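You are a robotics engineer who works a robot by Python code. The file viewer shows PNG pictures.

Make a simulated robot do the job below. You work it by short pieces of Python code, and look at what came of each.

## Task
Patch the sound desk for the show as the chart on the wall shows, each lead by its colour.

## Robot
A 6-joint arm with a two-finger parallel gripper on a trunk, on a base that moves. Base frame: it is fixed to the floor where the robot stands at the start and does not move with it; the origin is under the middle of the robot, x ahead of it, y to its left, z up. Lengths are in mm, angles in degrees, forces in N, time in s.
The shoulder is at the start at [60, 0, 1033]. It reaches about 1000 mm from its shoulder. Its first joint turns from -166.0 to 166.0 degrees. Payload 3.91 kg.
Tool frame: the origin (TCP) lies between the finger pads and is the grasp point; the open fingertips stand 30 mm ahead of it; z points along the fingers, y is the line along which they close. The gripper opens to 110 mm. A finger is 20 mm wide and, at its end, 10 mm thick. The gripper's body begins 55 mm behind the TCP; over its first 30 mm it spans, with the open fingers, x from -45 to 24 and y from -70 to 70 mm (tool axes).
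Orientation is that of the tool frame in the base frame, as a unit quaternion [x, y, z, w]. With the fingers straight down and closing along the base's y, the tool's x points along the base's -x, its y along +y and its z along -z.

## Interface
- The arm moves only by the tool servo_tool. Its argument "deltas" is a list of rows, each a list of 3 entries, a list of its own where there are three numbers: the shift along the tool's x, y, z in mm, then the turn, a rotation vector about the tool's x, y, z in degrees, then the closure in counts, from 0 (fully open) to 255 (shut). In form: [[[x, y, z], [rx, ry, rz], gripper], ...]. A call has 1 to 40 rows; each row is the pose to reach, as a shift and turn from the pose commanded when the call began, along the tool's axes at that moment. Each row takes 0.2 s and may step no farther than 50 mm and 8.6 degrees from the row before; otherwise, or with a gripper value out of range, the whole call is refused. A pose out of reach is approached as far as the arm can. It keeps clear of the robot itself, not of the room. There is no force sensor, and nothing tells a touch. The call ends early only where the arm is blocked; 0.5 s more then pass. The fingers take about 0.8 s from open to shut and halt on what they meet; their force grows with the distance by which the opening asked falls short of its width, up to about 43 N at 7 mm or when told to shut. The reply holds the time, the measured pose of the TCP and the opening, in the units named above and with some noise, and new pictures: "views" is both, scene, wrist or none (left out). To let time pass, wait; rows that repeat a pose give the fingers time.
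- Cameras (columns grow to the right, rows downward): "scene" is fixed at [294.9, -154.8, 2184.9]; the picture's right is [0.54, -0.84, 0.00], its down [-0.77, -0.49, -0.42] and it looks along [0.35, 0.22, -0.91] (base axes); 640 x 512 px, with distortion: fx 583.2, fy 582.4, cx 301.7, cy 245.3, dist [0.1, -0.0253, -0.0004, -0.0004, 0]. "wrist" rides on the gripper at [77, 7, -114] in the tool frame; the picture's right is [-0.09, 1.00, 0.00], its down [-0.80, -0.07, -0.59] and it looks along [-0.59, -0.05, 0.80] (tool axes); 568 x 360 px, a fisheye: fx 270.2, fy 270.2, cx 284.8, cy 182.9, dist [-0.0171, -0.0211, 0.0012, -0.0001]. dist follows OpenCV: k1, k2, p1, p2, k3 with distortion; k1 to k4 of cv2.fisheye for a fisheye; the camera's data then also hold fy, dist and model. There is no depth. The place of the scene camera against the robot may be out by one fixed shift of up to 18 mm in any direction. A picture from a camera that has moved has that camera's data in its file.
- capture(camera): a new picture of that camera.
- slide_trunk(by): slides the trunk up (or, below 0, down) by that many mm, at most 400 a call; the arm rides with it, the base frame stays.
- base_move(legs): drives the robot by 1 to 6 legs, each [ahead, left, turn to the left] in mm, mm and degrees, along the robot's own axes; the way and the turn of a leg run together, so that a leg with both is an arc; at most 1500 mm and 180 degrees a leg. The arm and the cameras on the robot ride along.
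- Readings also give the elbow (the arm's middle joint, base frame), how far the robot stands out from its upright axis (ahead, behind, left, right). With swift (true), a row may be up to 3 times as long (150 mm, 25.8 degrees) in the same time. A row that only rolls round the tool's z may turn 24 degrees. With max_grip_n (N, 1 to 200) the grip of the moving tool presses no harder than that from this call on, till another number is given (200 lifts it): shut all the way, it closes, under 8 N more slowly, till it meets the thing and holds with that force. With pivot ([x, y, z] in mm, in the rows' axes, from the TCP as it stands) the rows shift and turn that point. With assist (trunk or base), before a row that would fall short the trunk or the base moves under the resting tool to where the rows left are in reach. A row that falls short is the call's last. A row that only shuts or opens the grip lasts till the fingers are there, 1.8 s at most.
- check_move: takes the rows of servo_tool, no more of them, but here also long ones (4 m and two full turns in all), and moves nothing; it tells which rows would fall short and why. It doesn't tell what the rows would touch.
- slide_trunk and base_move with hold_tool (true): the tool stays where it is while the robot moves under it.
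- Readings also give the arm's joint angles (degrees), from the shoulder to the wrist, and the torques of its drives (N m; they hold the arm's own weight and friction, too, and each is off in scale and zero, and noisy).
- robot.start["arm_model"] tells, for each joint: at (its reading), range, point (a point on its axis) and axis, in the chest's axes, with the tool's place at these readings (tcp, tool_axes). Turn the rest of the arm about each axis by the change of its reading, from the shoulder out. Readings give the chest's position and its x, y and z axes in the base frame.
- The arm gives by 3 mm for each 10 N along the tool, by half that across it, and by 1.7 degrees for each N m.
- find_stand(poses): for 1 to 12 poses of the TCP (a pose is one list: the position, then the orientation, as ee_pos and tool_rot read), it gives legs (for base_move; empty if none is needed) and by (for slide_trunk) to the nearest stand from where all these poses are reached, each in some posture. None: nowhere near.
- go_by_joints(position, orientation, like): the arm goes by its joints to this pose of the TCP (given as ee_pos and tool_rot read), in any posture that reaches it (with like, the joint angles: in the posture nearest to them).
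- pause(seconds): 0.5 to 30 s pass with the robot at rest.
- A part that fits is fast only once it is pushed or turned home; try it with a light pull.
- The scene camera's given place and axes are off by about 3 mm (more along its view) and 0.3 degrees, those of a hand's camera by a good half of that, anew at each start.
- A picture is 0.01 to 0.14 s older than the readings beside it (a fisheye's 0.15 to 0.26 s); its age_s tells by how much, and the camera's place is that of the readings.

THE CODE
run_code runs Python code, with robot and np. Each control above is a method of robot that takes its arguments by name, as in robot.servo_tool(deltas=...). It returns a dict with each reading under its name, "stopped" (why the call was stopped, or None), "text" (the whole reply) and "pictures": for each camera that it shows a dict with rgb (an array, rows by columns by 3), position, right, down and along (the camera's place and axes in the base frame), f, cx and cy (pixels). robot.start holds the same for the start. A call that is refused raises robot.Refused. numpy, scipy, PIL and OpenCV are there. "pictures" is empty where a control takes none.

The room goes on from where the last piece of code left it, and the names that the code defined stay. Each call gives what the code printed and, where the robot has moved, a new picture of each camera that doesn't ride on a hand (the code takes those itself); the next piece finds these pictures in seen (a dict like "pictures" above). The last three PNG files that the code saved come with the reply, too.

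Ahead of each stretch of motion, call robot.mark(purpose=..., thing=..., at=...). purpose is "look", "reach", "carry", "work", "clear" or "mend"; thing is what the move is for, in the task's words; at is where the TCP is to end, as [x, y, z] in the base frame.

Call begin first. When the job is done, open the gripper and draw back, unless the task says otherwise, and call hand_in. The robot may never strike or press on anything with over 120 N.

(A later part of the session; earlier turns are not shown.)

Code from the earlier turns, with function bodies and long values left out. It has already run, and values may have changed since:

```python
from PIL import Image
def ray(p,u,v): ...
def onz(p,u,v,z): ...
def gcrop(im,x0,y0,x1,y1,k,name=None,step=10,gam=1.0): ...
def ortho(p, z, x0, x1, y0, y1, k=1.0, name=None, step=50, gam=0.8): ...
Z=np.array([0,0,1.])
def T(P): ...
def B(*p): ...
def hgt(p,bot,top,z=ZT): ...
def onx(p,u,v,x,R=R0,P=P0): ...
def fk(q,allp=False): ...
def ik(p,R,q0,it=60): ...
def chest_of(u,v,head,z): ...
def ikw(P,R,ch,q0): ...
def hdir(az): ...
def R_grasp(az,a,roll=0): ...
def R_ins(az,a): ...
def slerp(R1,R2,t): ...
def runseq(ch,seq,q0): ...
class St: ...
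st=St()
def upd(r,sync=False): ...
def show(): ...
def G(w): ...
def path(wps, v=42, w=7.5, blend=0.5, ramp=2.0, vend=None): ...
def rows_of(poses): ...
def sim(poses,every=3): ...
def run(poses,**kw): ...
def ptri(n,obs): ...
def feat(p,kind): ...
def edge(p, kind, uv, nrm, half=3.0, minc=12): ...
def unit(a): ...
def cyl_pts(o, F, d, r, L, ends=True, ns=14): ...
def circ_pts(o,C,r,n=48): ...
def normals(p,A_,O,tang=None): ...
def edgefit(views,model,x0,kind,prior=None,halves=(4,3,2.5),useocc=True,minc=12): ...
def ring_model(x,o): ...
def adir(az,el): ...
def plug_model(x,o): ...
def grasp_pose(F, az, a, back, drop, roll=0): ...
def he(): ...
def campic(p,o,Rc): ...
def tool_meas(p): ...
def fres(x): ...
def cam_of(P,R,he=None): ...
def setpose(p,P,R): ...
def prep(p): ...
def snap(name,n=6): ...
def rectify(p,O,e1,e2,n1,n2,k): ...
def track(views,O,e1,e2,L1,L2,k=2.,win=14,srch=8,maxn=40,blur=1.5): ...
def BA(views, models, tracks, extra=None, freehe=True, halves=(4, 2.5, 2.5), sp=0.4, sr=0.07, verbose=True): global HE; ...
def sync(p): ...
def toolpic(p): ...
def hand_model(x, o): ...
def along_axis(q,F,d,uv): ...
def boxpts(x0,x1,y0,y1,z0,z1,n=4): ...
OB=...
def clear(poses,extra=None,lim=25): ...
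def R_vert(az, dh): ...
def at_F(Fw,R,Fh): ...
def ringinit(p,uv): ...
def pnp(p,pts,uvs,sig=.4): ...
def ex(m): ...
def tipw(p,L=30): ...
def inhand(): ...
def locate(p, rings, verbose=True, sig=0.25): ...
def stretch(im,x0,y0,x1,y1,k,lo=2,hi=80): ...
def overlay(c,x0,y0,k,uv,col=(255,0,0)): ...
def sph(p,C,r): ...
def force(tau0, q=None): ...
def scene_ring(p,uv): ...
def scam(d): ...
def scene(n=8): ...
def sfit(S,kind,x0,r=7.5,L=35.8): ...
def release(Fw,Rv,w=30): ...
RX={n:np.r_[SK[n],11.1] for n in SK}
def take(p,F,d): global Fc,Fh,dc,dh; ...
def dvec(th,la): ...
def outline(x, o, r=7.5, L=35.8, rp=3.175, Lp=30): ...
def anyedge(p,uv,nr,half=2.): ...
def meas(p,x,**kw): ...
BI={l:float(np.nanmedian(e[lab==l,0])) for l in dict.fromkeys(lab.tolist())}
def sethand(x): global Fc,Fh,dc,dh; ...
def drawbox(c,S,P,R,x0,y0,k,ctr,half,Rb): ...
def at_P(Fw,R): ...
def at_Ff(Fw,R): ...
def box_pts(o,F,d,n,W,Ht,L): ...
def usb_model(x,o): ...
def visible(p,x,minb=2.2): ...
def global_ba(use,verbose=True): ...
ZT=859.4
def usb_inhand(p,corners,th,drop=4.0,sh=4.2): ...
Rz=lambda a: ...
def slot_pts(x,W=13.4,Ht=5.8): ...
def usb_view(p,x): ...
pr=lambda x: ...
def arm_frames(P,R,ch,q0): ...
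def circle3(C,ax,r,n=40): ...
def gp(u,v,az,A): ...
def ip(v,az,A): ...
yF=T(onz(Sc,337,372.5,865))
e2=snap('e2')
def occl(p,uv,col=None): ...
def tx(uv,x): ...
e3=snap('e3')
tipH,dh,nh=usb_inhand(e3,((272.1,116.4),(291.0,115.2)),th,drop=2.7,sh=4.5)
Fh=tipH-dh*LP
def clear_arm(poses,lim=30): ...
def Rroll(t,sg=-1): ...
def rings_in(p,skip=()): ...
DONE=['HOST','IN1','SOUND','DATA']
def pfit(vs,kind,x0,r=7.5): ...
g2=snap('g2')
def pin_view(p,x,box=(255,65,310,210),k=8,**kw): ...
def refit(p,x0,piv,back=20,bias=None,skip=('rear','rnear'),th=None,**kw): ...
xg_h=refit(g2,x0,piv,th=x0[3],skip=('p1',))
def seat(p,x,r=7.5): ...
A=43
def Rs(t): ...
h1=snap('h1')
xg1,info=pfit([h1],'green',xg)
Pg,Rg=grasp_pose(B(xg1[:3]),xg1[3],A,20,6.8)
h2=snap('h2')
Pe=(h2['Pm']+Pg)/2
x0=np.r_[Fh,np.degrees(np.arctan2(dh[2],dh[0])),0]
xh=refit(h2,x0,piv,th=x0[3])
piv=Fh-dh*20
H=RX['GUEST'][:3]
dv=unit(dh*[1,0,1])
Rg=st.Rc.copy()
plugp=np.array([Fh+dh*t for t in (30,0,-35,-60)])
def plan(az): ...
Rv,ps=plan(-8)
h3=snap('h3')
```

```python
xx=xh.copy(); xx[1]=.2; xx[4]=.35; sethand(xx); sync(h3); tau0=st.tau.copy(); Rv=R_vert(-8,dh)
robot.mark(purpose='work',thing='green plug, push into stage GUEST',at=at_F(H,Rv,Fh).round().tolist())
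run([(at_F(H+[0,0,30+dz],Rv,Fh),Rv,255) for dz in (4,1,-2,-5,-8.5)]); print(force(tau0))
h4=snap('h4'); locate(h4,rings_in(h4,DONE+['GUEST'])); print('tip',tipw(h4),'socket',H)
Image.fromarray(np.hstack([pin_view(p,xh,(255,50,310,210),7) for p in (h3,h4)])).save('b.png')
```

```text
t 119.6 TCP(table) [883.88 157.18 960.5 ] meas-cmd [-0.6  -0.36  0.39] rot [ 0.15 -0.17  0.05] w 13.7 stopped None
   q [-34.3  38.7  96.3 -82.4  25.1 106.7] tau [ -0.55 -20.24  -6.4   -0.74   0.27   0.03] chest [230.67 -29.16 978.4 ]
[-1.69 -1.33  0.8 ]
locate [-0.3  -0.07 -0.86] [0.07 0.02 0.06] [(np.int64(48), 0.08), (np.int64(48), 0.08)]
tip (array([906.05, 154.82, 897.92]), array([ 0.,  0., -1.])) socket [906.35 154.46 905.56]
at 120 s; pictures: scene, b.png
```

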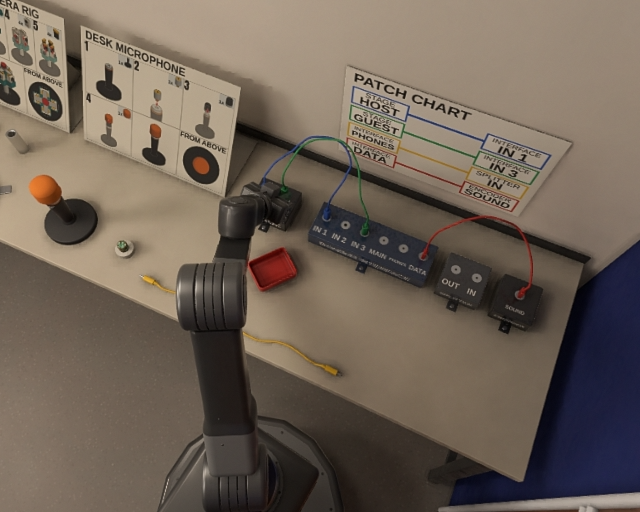

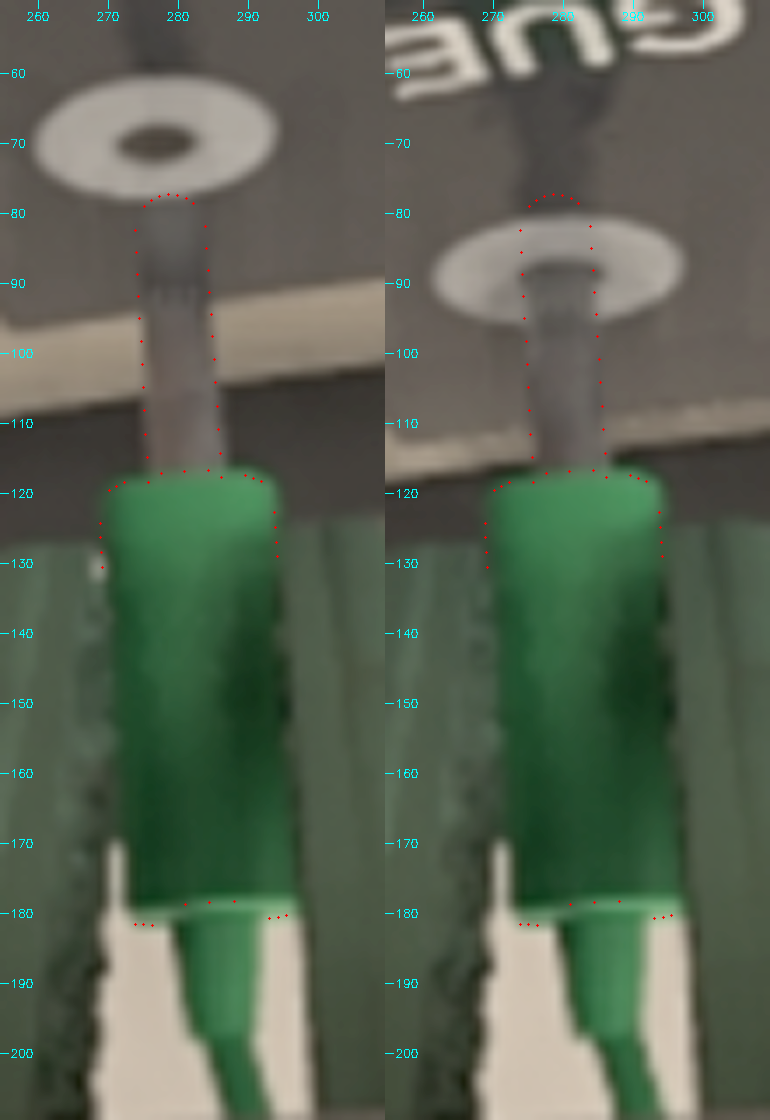

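```python
H2=H+[-.2,-.1,0]
run(path([(at_F(H2+[0,0,3],Rv,Fh),Rv,None,7),(at_F(H2+[0,0,-8.5],Rv,Fh),Rv,None,3.2)],ramp=1)); print(force(tau0))
h5=snap('h5'); locate(h5,rings_in(h5,DONE+['GUEST']) or [RX['IN2']]); print('front',tipw(h5,0),'socket',H)
Image.fromarray(seat(h5,None)).save('b.png')
```

```text
t 121.4 TCP(table) [883.63 156.1  937.2 ] meas-cmd [-0.64 -1.34  7.09] rot [ 0.12 -1.05 -0.16] w 13.7 stopped None
   q [-33.1  41.   97.6 -92.8  24.3 117. ] tau [  0.23 -10.72   0.2    0.58  -0.65  -0.08] chest [228.98 -30.45 978.4 ]
[-0.08  0.47 16.13]
locate [0.07 0.56 0.26] [0.   0.02 0.01] [(np.int64(48), 0.12)]
front (array([906.2 , 154.54, 905.88]), array([ 0.02,  0.  , -1.  ])) socket [906.35 154.46 905.56]
at 121 s; pictures: scene, b.png
```

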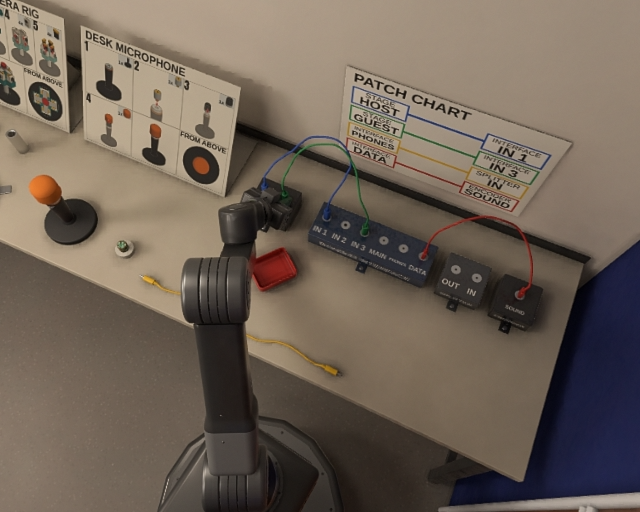

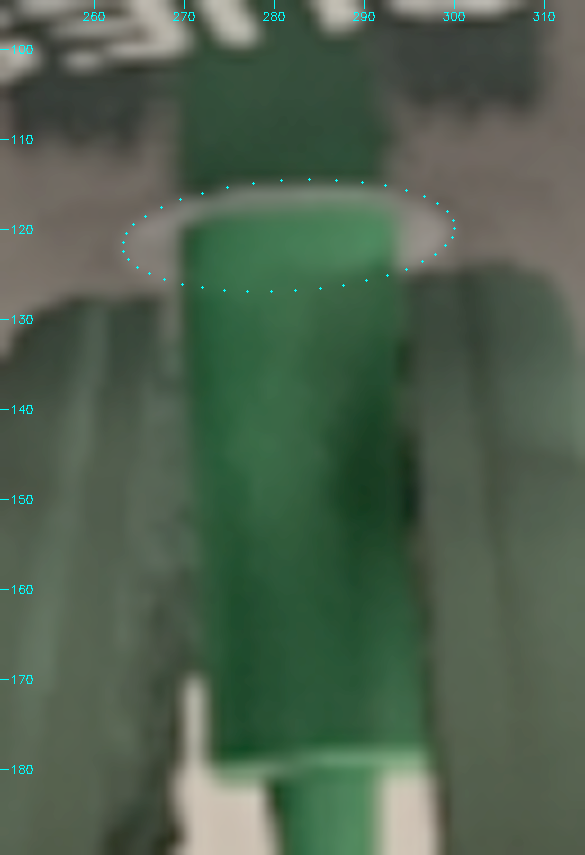

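```python
run([(at_F(H2+[0,0,dz],Rv,Fh),Rv,255) for dz in (-3.5,1.6)]); print(force(tau0))
h6=snap('h6'); Image.fromarray(np.hstack([seat(p,None) for p in (h5,h6)])).save('b.png')
S10=scene()
xy,info,_=edgefit([S10],plug_model,np.r_[yF,-90,0,6,28],'yellow',prior=lambda x:[(x[2]-ZT-6)*5,x[4]*5],halves=(2.2,1.8),useocc=False); print(xy,info)
x_,info,_=edgefit([e2,e3],plug_model,xy,'yellow',prior=lambda x:[(x[2]-ZT-x[5])*5,x[4]*5],halves=(4,3,2),useocc=False); print(x_,info)
Image.fromarray(np.hstack([gcrop(e3['rgb'],130,5,200,65,10,None,10,.8),gcrop(g2['rgb'],515,225,555,300,8,None,10,.8)])).save('a.png')
A=48
Pg,Rg=grasp_pose(B(xy[:3]),xy[3],A,18,5.3)
rel=release(H2+[0,0,-.8],Rv,28)
_sv=(st.Pc,st.Rc,st.g); st.Pc,st.Rc,st.g=rel[-1]; R0_=st.Rc.copy()
def Rs(t): return slerp(R0_,Rg,t)
ps=path([(st.Pc-hdir(-8)*45+Z*35,Rs(.03),None,28),(B(700,50,1000),Rs(.5),G(30)),(Pg+B(8,25,62),Rs(.98)),(Pg+B(0,8,38),Rg,None,20)])
st.Pc,st.Rc,st.g=_sv
sim(ps); clear(ps[2:]+[(Pg,Rg)]); clear_arm(ps+[(Pg,Rg)])
print(robot.check_move(deltas=rows_of(rel+ps+[(Pg,Rg,G(30))]))['text'])
```

```text
t 122.0 TCP(table) [884.58 157.18 937.8 ] meas-cmd [ 0.31 -0.25 -2.41] rot [ 0.11 -0.12  0.15] w 13.7 stopped None
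   q [-33.3  40.7  97.3 -89.7  24.1 114. ] tau [  0.31 -22.54  -7.12  -0.74   0.78   0.06] chest [229.86 -29.96 977.1 ]
[-0.57  0.46 -2.94]
[ 573.69 -130.47  865.4   -91.31   -0.      7.62   28.28] [(38, 0.11)]
[ 573.81 -128.05  865.93  -91.39    0.      6.55   26.75] [(40, 0.23), (40, 0.21)]
   0 [879. 158. 942.] [-34.  40.  98. -87.  25. 112.] e0.0
   3 [824. 151. 976.] [-39.  32. 101. -64.  28.  84.] e0.0
   6 [772. 109. 986.] [-39.  25. 102. -38.  38.  41.] e0.0
   9 [721.  66. 993.] [-39.  21. 103. -28.  52.  14.] e0.0
   12 [674.  23. 988.] [-38.  19. 106. -28.  62.  -5.] e0.0
   15 [631. -21. 971.] [-38.  20. 113. -32.  67. -18.] e0.0
   18 [589. -65. 952.] [-38.  22. 122. -40.  69. -27.] e0.0
   21 [574. -89. 926.] [-35.  26. 127. -46.  64. -26.] e0.0
clear {('fing', 'table'): (0.6, 20)}
arm clear {}
every row is in reach
at 122 s; pictures: scene, b.png, a.png
```

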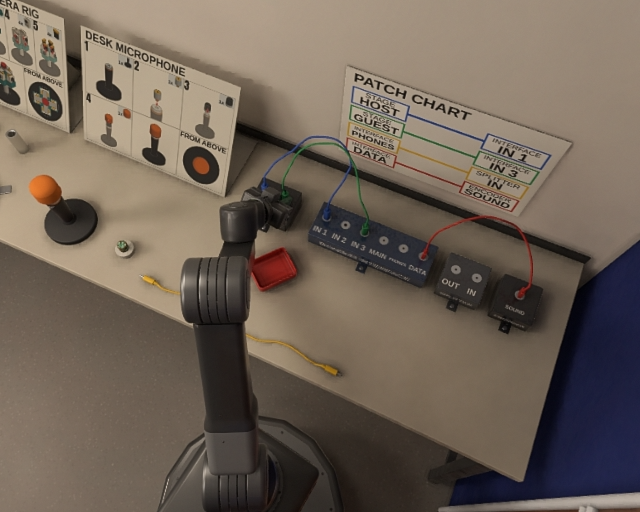

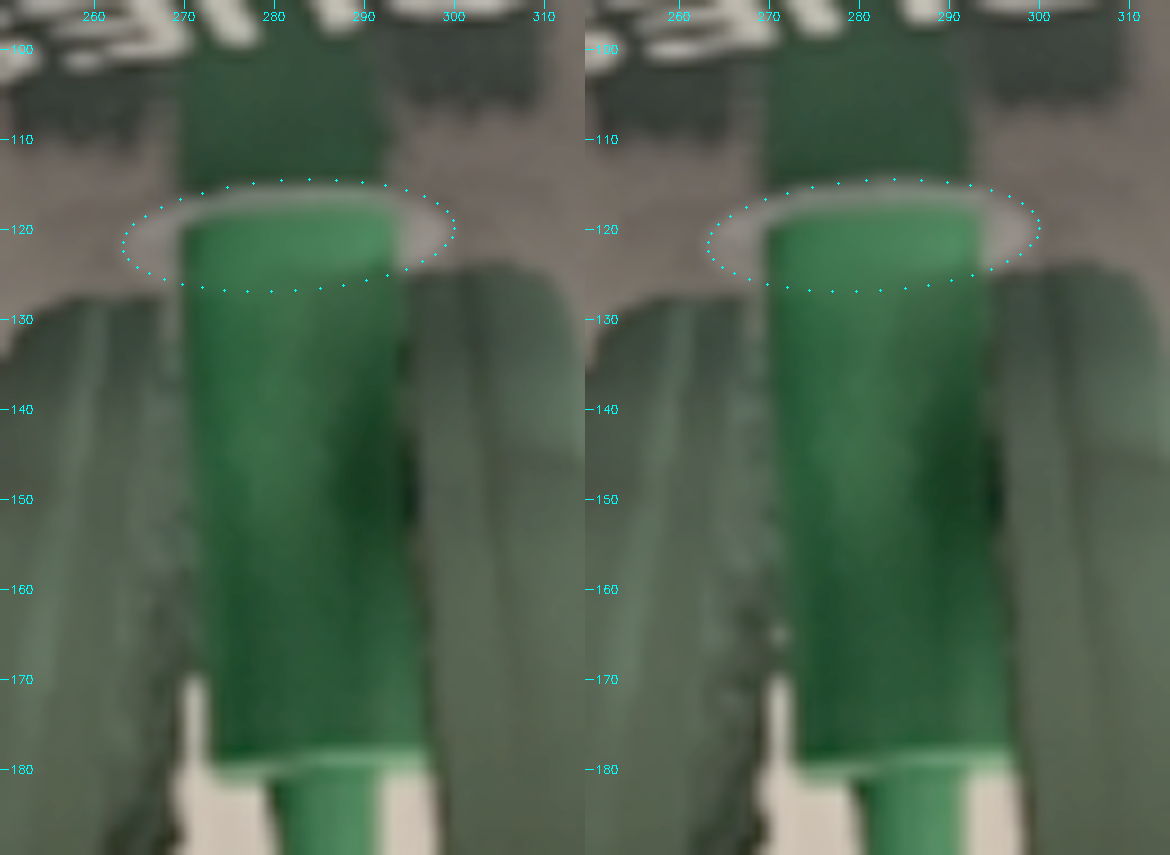

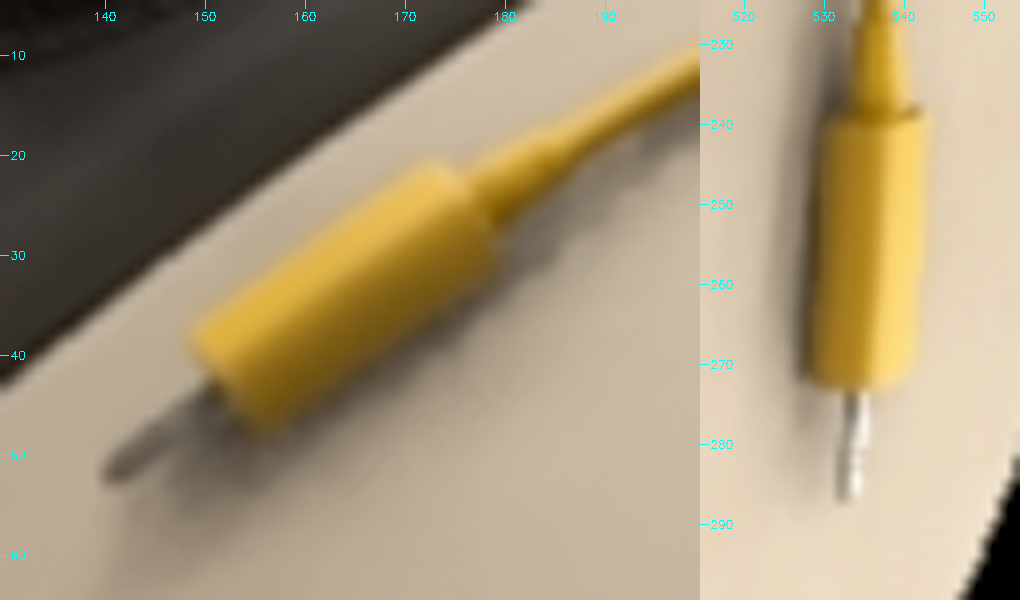

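```python
robot.mark(purpose='clear',thing='green plug in stage GUEST',at=ps[2][0].round().tolist())
run(rel+ps[:3])
robot.mark(purpose='reach',thing='yellow lead, right plug',at=Pg.round().tolist())
run(ps[3:])
DONE.append('GUEST')
y1=snap('y1'); gcrop(y1['rgb'],0,0,568,360,2,'a.png',20,.8)
rs=rings_in(y1,DONE); print(len(rs))
if rs: locate(y1,rs)
xy1,info=pfit([y1],'yellow',xy,6.); print(xy1,info)
gcrop(y1['rgb'],255,95,320,200,9,'b.png',10,.8)
```

```text
t 124.0 TCP(table) [842.03 158.04 967.4 ] meas-cmd [-0.32 -1.64 -1.08] rot [ 0.15 -0.48  0.39] w 27.7 stopped None
   q [-37.3  34.2 101.2 -76.8  26.3  99.6] tau [ -0.01 -18.93  -5.57  -0.49   0.3   -0.06] chest [229.74 -30.04 977.4 ]
t 128.8 TCP(table) [576.99 -90.79 923.2 ] meas-cmd [ 2.53 -1.91 -2.41] rot [0.28 0.01 0.45] w 29.6 stopped None
   q [-34.6  26.3 127.5 -47.   63.2 -25.8] tau [ -0.56 -11.49  -2.21  -0.58   0.99  -0.05] chest [229.3  -30.39 977.4 ]
0
code13:33: RuntimeWarning: invalid value encountered in sqrt
  w=o-F; e1=w-d*(w@d); D=np.linalg.norm(e1); e1/=D; e2=np.cross(d,e1); c=r/D; sn=np.sqrt(1-c*c); A_=[];O=[]
[ 572.76 -129.81  865.4   -91.65   -0.      6.07   28.57] [(40, 0.08)]
at 129 s; pictures: scene, a.png, b.png
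```

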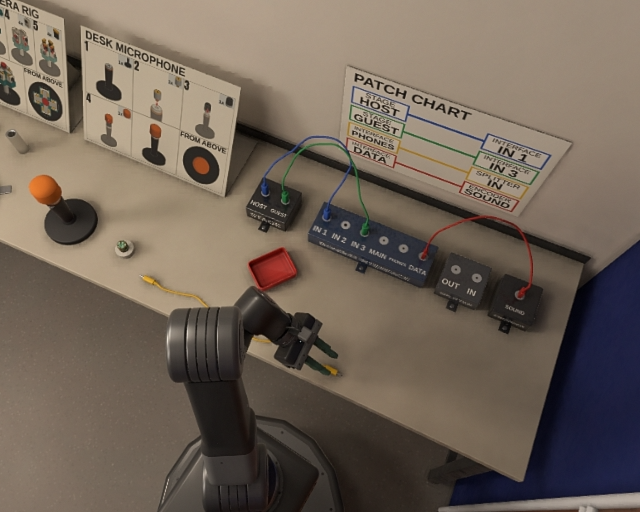

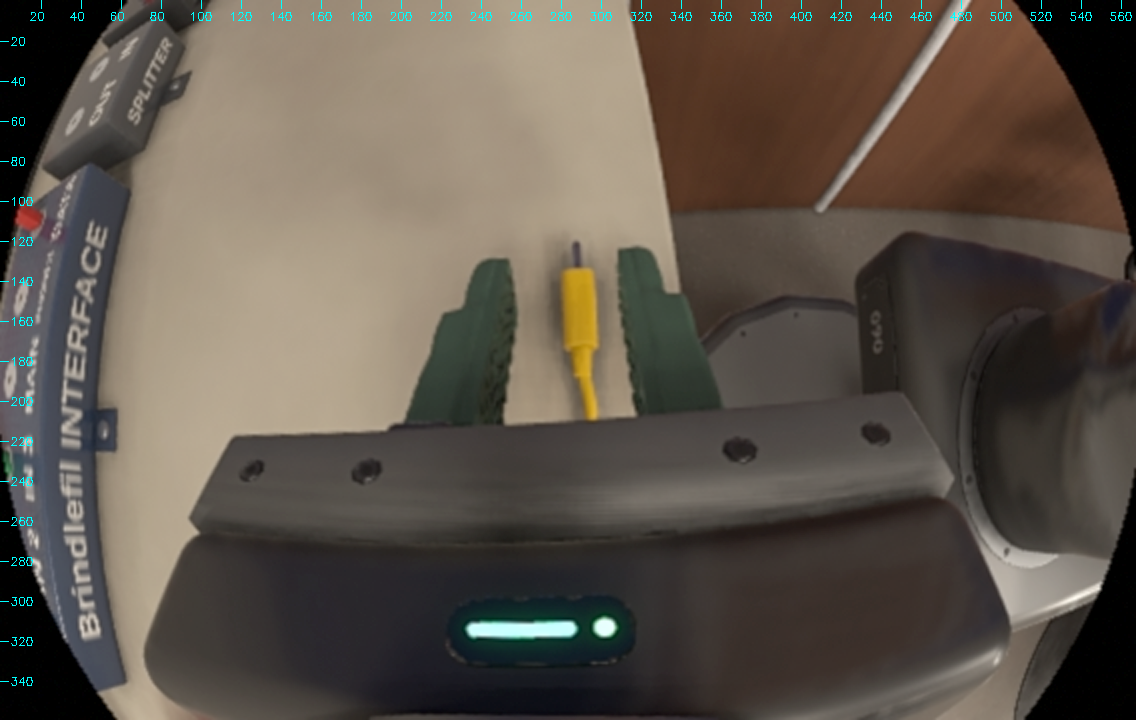

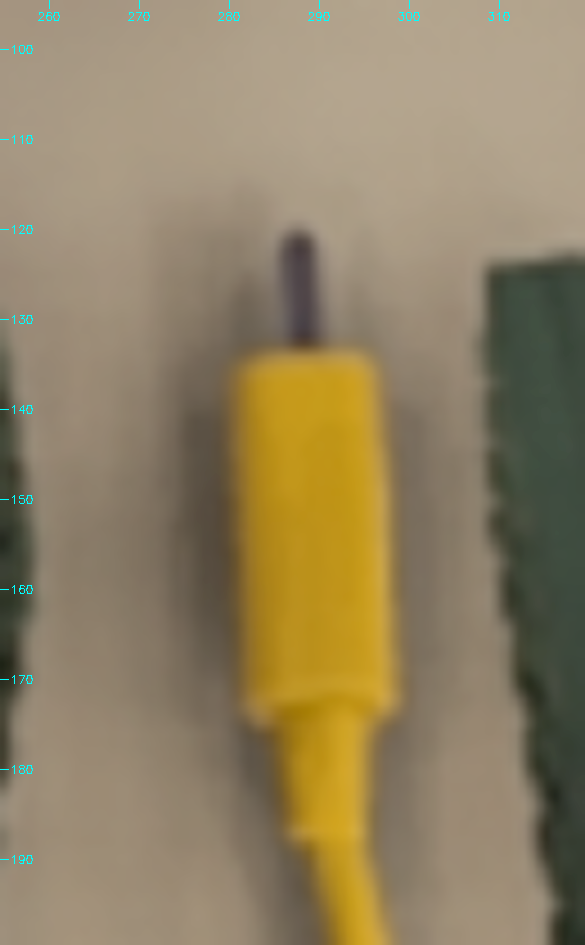

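```python
sync(y1); tau0=st.tau.copy()
Pg,Rg=grasp_pose(B(xy1[:3])-adir(xy1[3],0)*.2,xy1[3],A,18,6.7)
run(path([(Pg-hdir(xy1[3])*2+Z*14,Rg,None,25),(Pg,Rg,None,12)])+[(Pg,Rg,255),(Pg,Rg,255)])
y2=snap('y2'); print('readings',T(y2['Pm']),'target',T(Pg))
print('corners',[T(y2['Pt']+y2['Rt']@np.array([-10,y,30])) for y in (-6,6)])
gcrop(y2['rgb'],0,0,568,360,2,'a.png',20,.8)
gcrop(y2['rgb'],255,95,315,200,10,'b.png',10,.8)
```

```text
t 131.0 TCP(table) [573.02 -95.61 888.3 ] meas-cmd [-0.71  0.41  2.09] rot [-0.2  -0.09 -0.31] w 10.8 stopped None
   q [-33.5  32.7 129.4 -50.9  58.1 -18.5] tau [  0.29 -12.63  -1.46  -0.5    0.18  -0.04] chest [229.32 -30.19 978.1 ]
readings [572.56 -94.41 887.63] target [573.73 -96.02 886.21]
corners [array([ 578.06, -110.32,  860.19]), array([ 566.06, -109.9 ,  860.18])]
at 131 s; pictures: scene, a.png, b.png
```

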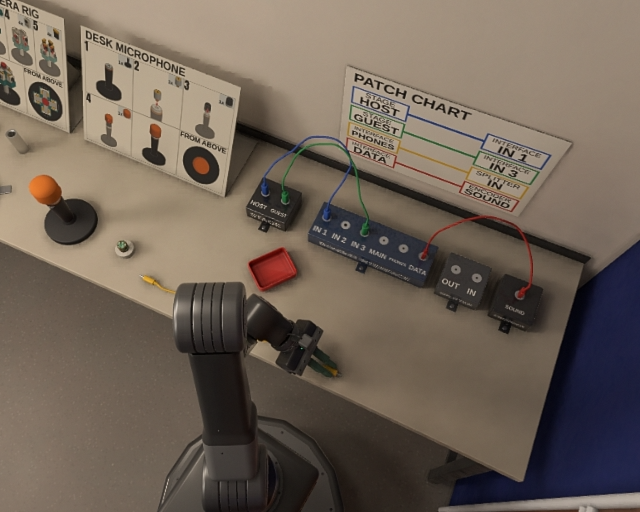

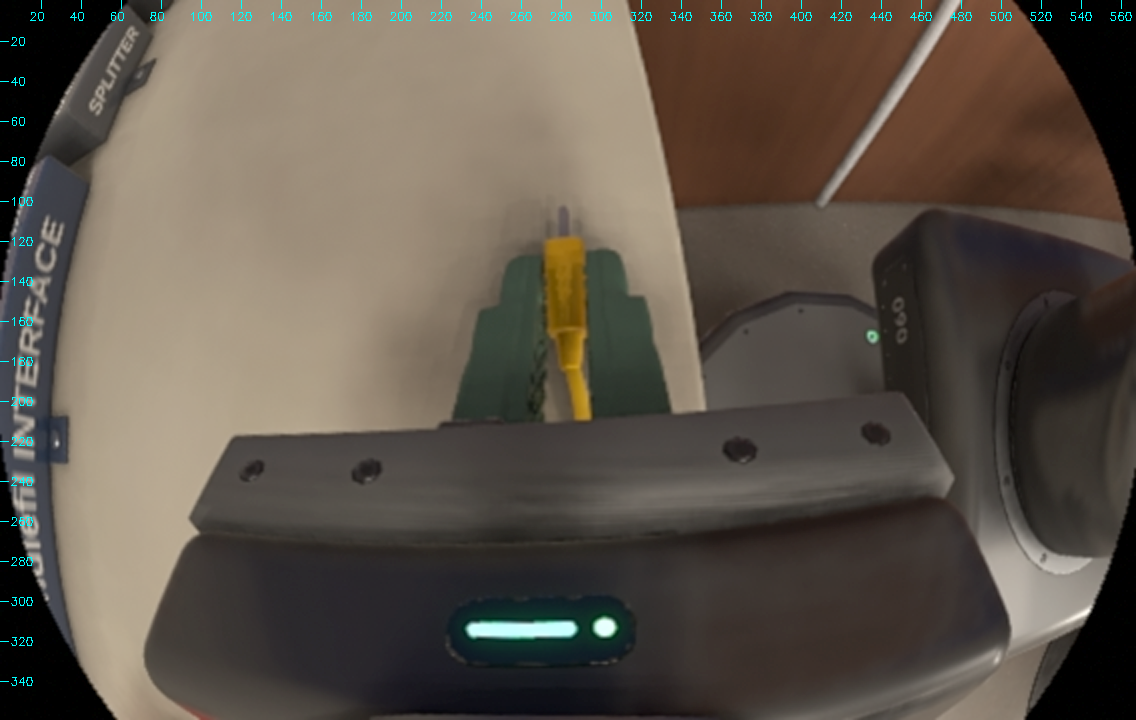

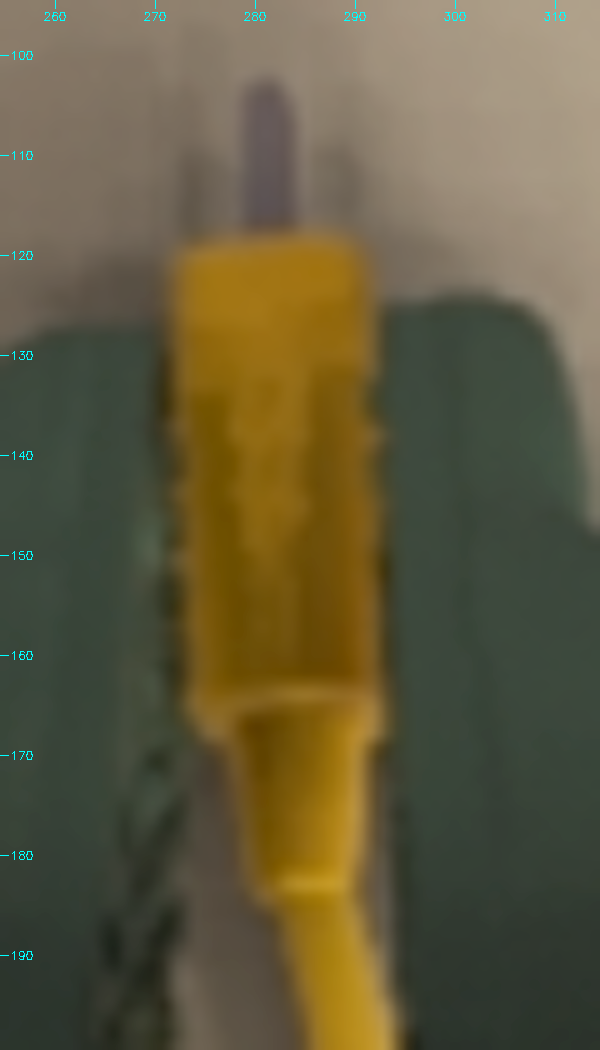

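```python
YK=dict(r=6.,L=28.,rp=1.75,Lp=14.)
def init_hand(p,uv_tip,th,drop,Lp,rp):
    q=toolpic(p); d=dvec(th,0); n=np.array([d[2],0,-d[0]]); r=ray(q,*uv_tip); o=q['position']
    t=((np.array([-10,0,30.])+n*drop-o)@n)/(r@n); X=o+r*t; sec=1/abs(r@n)
    return np.r_[X-d*(Lp+rp*(sec-1)),th,0]
th=np.degrees(np.arctan2((Rg.T@Z)[0],-(Rg.T@Z)[2]))
x0=init_hand(y2,(281.2,102.0),th,6.0,14,1.75); print(x0); piv=x0[:3]-dvec(th,0)*18
xyh=refit(y2,x0,piv,back=18,th=th,skip=(),**YK); sethand(xyh); piv=Fh-dh*18
Image.fromarray(pin_view(y2,xyh,(260,92,305,190),11,**YK)).save('b.png')
sync(y2); H=RX['IN'][:3]; dv=unit(dh*[1,0,1]); Rv=R_vert(0,dv); Rg=st.Rc.copy(); plugp=np.array([Fh+dh*t for t in (14,0,-28,-60)])
def Rs(t): return slerp(Rg,Rv,t)
ps=path([(at_F((575,-140,910),Rs(.03),Fh),Rs(.03),None,30),(at_F((650,-305,945),Rs(.45),Fh),Rs(.45)),(at_F((840,-338,950),Rs(.96),Fh),Rs(.96)),(at_F(H+[0,0,14+9],Rv,Fh),Rv,None,22)])
sim(ps,2); clear(ps,plugp); clear_arm(ps)
```

```text
[ 7.5   0.6  40.47 48.    0.  ]
fit [ 7.47  0.18 40.45 48.02  1.45] sd [0.06 0.05 0.07 0.05 0.42] {'bf1': 0.16, 'p1': -0.29, 'bf-1': 0.07, 'p-1': -0.23, 'tip': -0.52, 'front': 0.64, 'rear': 0.26, 'fnear': 0.13, 'rnear': -0.48}
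   0 [573. -96. 895.] [-34.  31. 129. -50.  59. -20.] e0.0
   2 [ 581. -117.  934.] [-28.  23. 127. -47.  61. -27.] e0.0
   4 [ 602. -168.  950.] [-14.  19. 123. -47.  53. -31.] e0.0
   6 [ 623. -220.  964.] [ -1.  17. 117. -39.  47. -39.] e0.0
   8 [ 649. -262.  975.] [  8.  19. 109. -27.  43. -48.] e0.0
   10 [ 682. -291.  981.] [ 14.  21. 100. -12.  41. -53.] e0.0
   12 [ 720. -308.  984.] [ 17.  25.  93.   1.  41. -56.] e0.0
   14 [ 761. -320.  985.] [ 20.  29.  87.  14.  39. -56.] e0.0
   16 [ 802. -332.  985.] [ 22.  32.  81.  26.  37. -55.] e0.0
   18 [ 842. -338.  978.] [ 22.  36.  77.  33.  35. -54.] e0.0
   20 [ 877. -338.  965.] [ 20.  40.  72.  34.  34. -51.] e0.0
   21 [ 882. -338.  964.] [ 20.  41.  72.  34.  33. -51.] e0.0
clear {('fing', 'table'): (7.4, 0), ('plug', 'table'): (13.5, 0), ('plug', 'split'): (9.6, 21), ('fing', 'red arch'): (13.2, 21), ('plug', 'red arch'): (11.7, 21)}
arm clear {}
at 131 s; pictures: b.png
```

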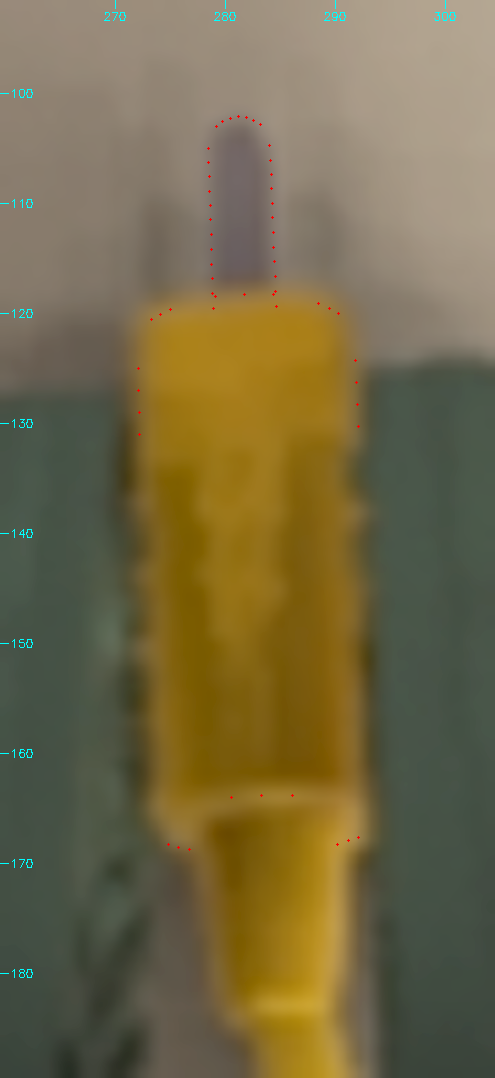

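```python
Rv=R_vert(0,dvec(xyh[3],1.0))
ps=path([(at_F((575,-140,910),Rs(.03),Fh),Rs(.03),None,30),(at_F((650,-305,945),Rs(.45),Fh),Rs(.45)),(at_F((850,-338,948),Rs(.96),Fh),Rs(.96)),(at_F(H+[0,0,14+5.8],Rv,Fh),Rv,None,20)])
robot.mark(purpose='carry',thing='yellow lead, plug to splitter IN',at=at_F(H,Rv,Fh).round().tolist())
run(ps)
y3=snap('y3',10); print('readings tip',tipw(y3,14)); locate(y3,rings_in(y3,DONE))
print('tip',tipw(y3,14),'socket',H)
x3=refit(y3,xyh,piv,back=18,skip=(),**YK)
gcrop(y3['rgb'],0,0,568,360,2,'a.png',20,.8)
Image.fromarray(np.hstack([pin_view(p,xyh,(258,80,305,190),10,**YK) for p in (y2,y3)])).save('b.png')
```

```text
t 136.5 TCP(table) [ 881.78 -339.1   960.6 ] meas-cmd [-0.07 -1.55  0.16] rot [-0.03 -0.12 -0.03] w 10.7 stopped None
   q [ 20.   40.9  72.5  34.4  32.3 -51.9] tau [ -0.52 -22.92  -7.21  -0.55  -0.3    0.  ] chest [231.41 -31.17 978.2 ]
readings tip (array([ 903.6 , -338.81,  912.44]), array([ 0.  ,  0.01, -1.  ]))
locate [-0.38 -0.06 -1.29] [-0.04  0.02 -0.02] [(np.int64(48), 0.1), (np.int64(48), 0.08), (np.int64(48), 0.06), (np.int64(48), 0.05)]
tip (array([ 903.21, -338.91,  911.14]), array([ 0.  ,  0.01, -1.  ])) socket [ 903.35 -337.99  905.58]
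fit [ 7.61  0.19 40.15 49.28  0.28] sd [0.22 0.06 0.46 0.61 0.39] {'bf1': 0.04, 'p1': 0.0, 'bf-1': 0.12, 'p-1': -0.01, 'tip': -0.18, 'front': 0.46, 'rear': 0.17, 'fnear': 0.04, 'rnear': 0.39}
at 137 s; pictures: scene, a.png, b.png
```

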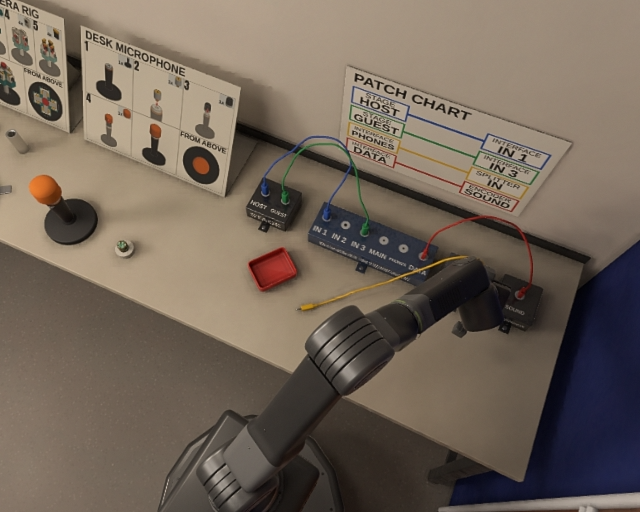

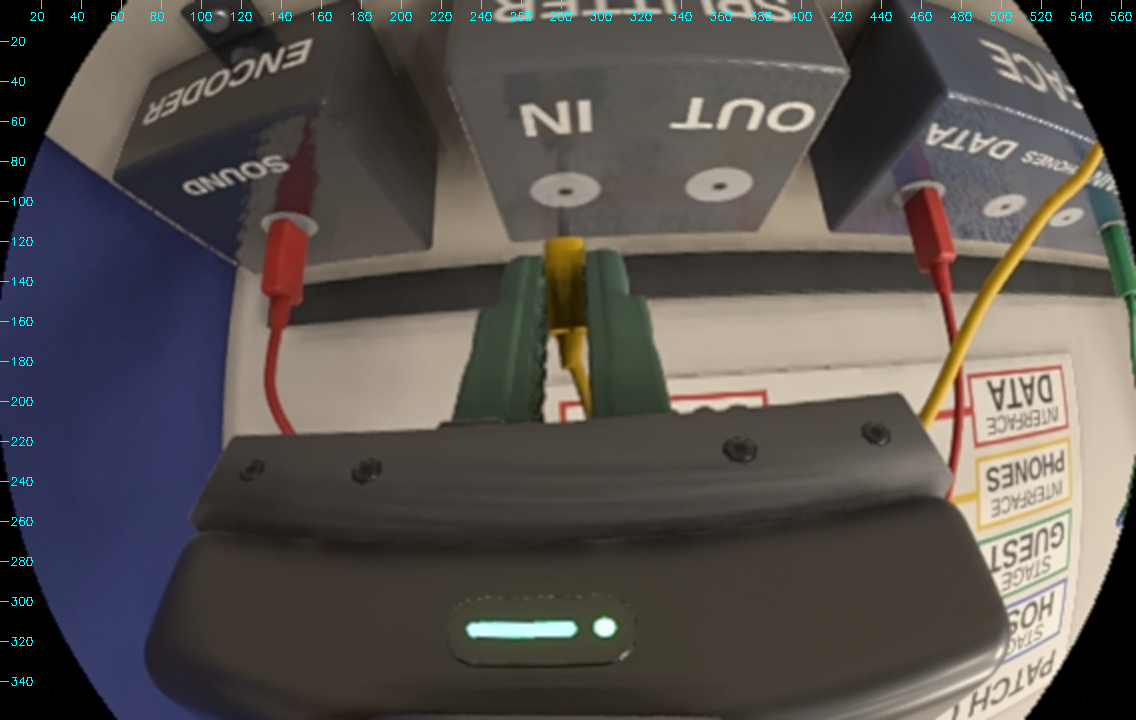

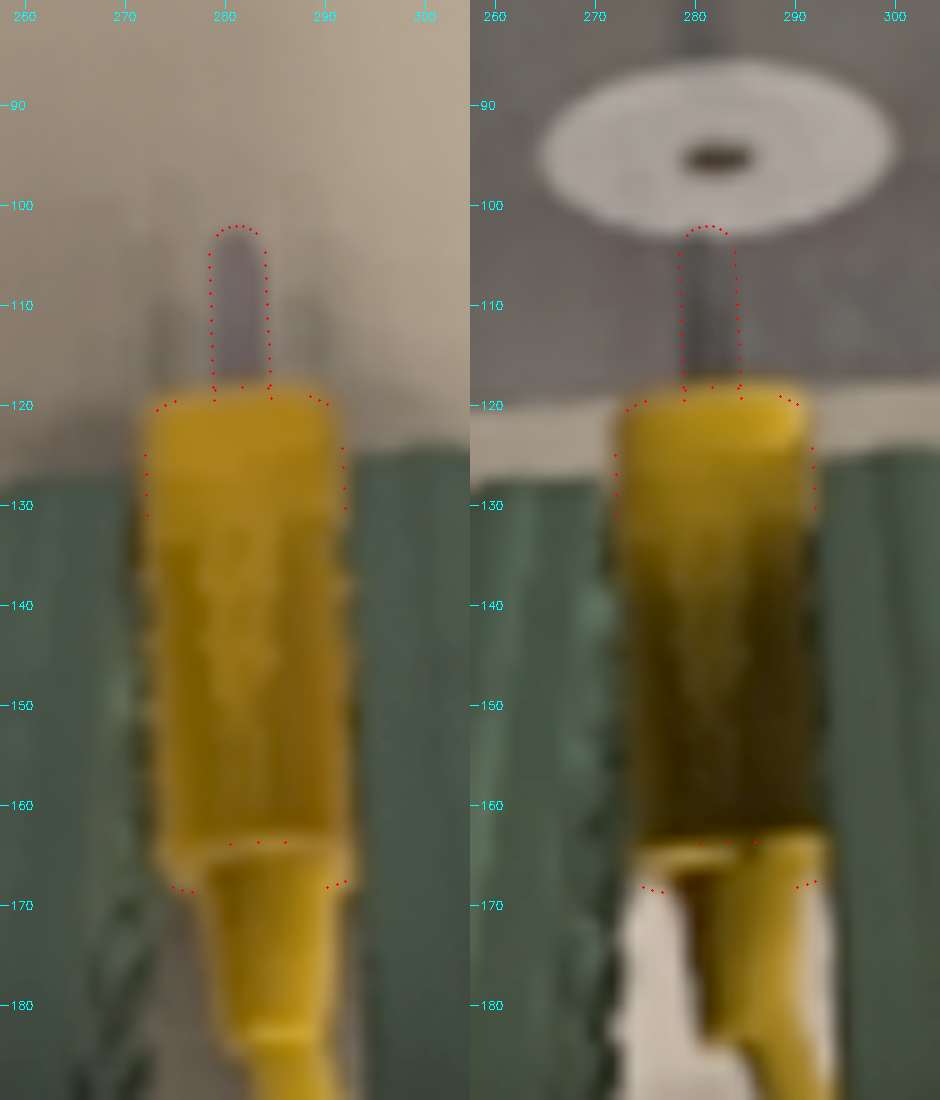

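```python
xx=xyh.copy(); xx[1]=.19; xx[4]=.3; sethand(xx); sync(y3); tau0=st.tau.copy(); Rv=R_vert(0,dh); print(tipw(y3,14))
robot.mark(purpose='work',thing='yellow plug, push into splitter IN',at=at_F(H,Rv,Fh).round().tolist())
run([(at_F(H+[0,0,14+dz],Rv,Fh),Rv,255) for dz in (3,1,-1.5,-4)]); print(force(tau0))
y4=snap('y4',10); locate(y4,rings_in(y4,DONE)); print('tip',tipw(y4,14),'socket',H)
Image.fromarray(np.hstack([pin_view(p,xx,(258,80,305,190),10,**YK) for p in (y3,y4)])).save('b.png')
```

```text
(array([ 903.21, -339.17,  911.14]), array([ 0.  , -0.01, -1.  ]))
t 137.9 TCP(table) [ 882.79 -338.32  951.2 ] meas-cmd [ 0.94 -0.33  0.56] rot [-0.01 -0.17  0.  ] w 10.7 stopped None
   q [ 20.2  41.8  72.3  35.4  32.2 -52.5] tau [ -0.04 -22.14  -5.84  -0.48   0.18  -0.06] chest [231.6 -31.3 978.3]
[ 2.55 -0.55  1.06]
locate [-1.24  0.67 -0.59] [-0.48  0.04 -0.02] [(np.int64(48), 0.07), (np.int64(48), 0.08), (np.int64(48), 0.08), (np.int64(46), 0.08)]
tip (array([ 904.22, -337.67,  903.09]), array([ 0.  , -0.01, -1.  ])) socket [ 903.35 -337.99  905.58]
at 138 s; pictures: scene, b.png
```

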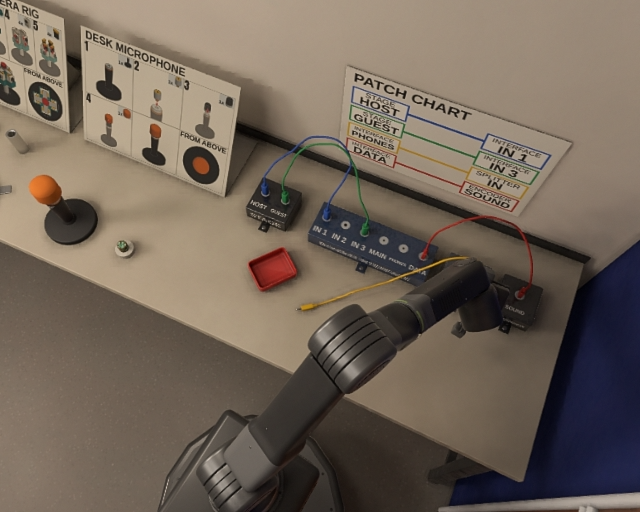

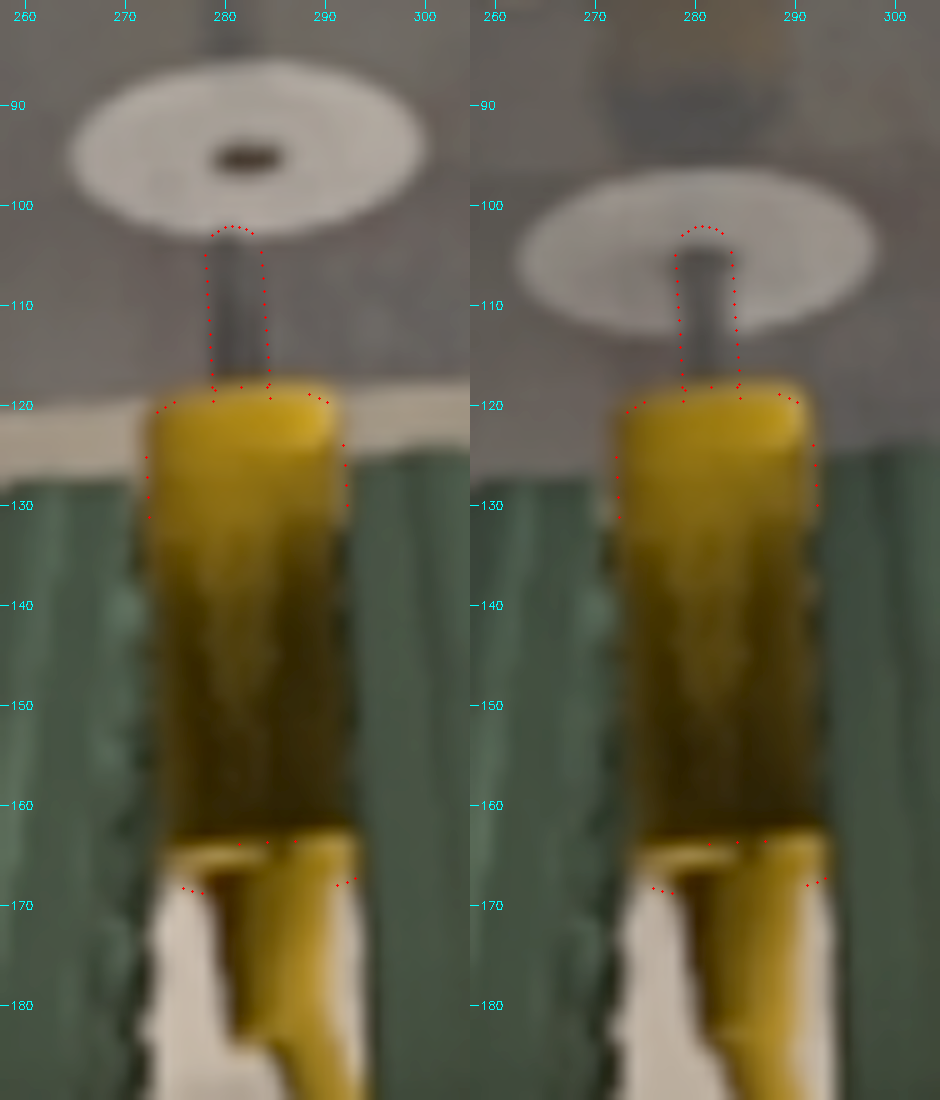

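```python
H2=H+[.8,0,0]
run(path([(at_F(H2+[0,0,2],Rv,Fh),Rv,None,4),(at_F(H2+[0,0,-8],Rv,Fh),Rv,None,3)],ramp=1)); print(force(tau0))
y5=snap('y5',10); locate(y5,rings_in(y5,DONE+['IN'])); print('front',tipw(y5,0),'socket',H)
Image.fromarray(seat(y5,None)).save('b.png')
```

```text
t 139.5 TCP(table) [ 883.66 -338.64  939.5 ] meas-cmd [ 1.01 -0.65  6.86] rot [-0.12 -0.27 -0.04] w 10.7 stopped None
   q [ 20.3  43.   72.5  37.3  30.9 -54.7] tau [ -1.16 -11.78  -0.56  -0.34   1.06  -0.07] chest [229.55 -31.53 977.2 ]
[-0.99 -0.67 16.77]
locate [-0.92  0.34 -0.71] [ 0.01 -0.01 -0.02] [(np.int64(48), 0.07), (np.int64(34), 0.11), (np.int64(48), 0.1)]
front (array([ 904.51, -337.71,  905.07]), array([ 0.01, -0.  , -1.  ])) socket [ 903.35 -337.99  905.58]
at 140 s; pictures: scene, b.png
```

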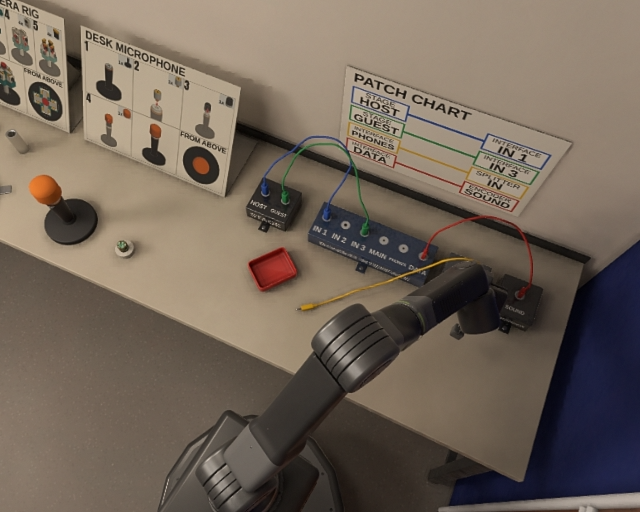

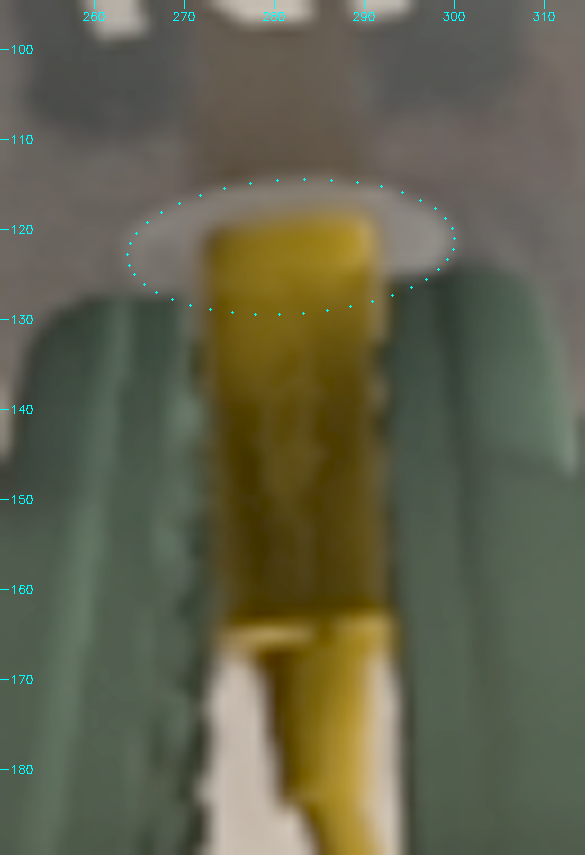

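```python
run([(at_F(H2+[0,0,dz],Rv,Fh),Rv,255) for dz in (-3.5,1.2)]); print(force(tau0))
y6=snap('y6'); Image.fromarray(np.hstack([seat(p,None) for p in (y5,y6)])).save('b.png')
S11=scene(); gcrop(S11['rgb'],285,240,485,325,7,'a.png',10,.7)
Fr=T(onz(S11,302,308.5,865.4)); Rr=T(onz(S11,313,305.7,865.4)); az=np.degrees(np.arctan2(*(Fr-Rr)[[1,0]])); print(Fr,Rr,az)
xy,info,_=edgefit([S11],plug_model,np.r_[Fr,az,0,7,28],'yellow',prior=lambda x:[(x[2]-ZT-6)*5,x[4]*5],halves=(2.2,1.8),useocc=False); print(xy,info)
OB['in plug']=(895,912,-346,-330,905,950); OB['guest plug']=(897,917,145,164,905,960)
Pg,Rg=grasp_pose(B(xy[:3]),xy[3],A,18,6.5)
rel=release(H2+[0,0,-1],Rv,26)
_sv=(st.Pc,st.Rc,st.g); st.Pc,st.Rc,st.g=rel[-1]; R0_=st.Rc.copy()
def Rs(t): return slerp(R0_,Rg,t)
ps=path([(st.Pc-hdir(0)*45+Z*38,Rs(.03),None,28),(B(700,-250,1020),Rs(.45),G(30)),(Pg-hdir(xy[3])*35+Z*75,Rs(.96)),(Pg-hdir(xy[3])*8+Z*38,Rg,None,20)])
st.Pc,st.Rc,st.g=_sv
sim(ps); clear(ps[2:]+[(Pg,Rg)]); clear_arm(ps+[(Pg,Rg)])
```

```text
t 140.1 TCP(table) [ 884.17 -338.6   939.8 ] meas-cmd [ 1.52 -0.61 -2.04] rot [-0.03  0.19  0.11] w 10.7 stopped None
   q [ 20.1  42.7  72.5  36.   31.3 -53.3] tau [ -2.81 -24.31  -7.18   0.13   0.33  -0.07] chest [231.37 -32.28 977.4 ]
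[ 0.61 -4.25 -2.25]
[678.61   4.11 865.4 ] [695.66 -16.67 865.4 ] 129.36927947419656
[678.82   5.82 865.4  127.68   0.     6.65  28.64] [(40, 0.04)]
   0 [ 877. -338.  944.] [ 20.  42.  74.  36.  31. -53.] e0.0
   3 [ 816. -324.  984.] [ 20.  33.  79.  25.  39. -38.] e0.0
   6 [ 746. -276. 1005.] [ 17.  27.  83.  13.  58. -14.] e0.0
   9 [ 710. -212. 1006.] [12. 27. 82. 12. 76.  5.] e0.0
   12 [ 713. -127.  984.] [ 5. 33. 79. 19. 89. 23.] e0.0
   15 [717. -49. 955.] [-0. 40. 76. 30. 97. 37.] e0.0
   18 [704. -27. 924.] [-2. 43. 79. 33. 94. 38.] e0.0
clear {('fing', 'table'): (-0.6, 17)}
arm clear {}
at 140 s; pictures: scene, b.png, a.png
```

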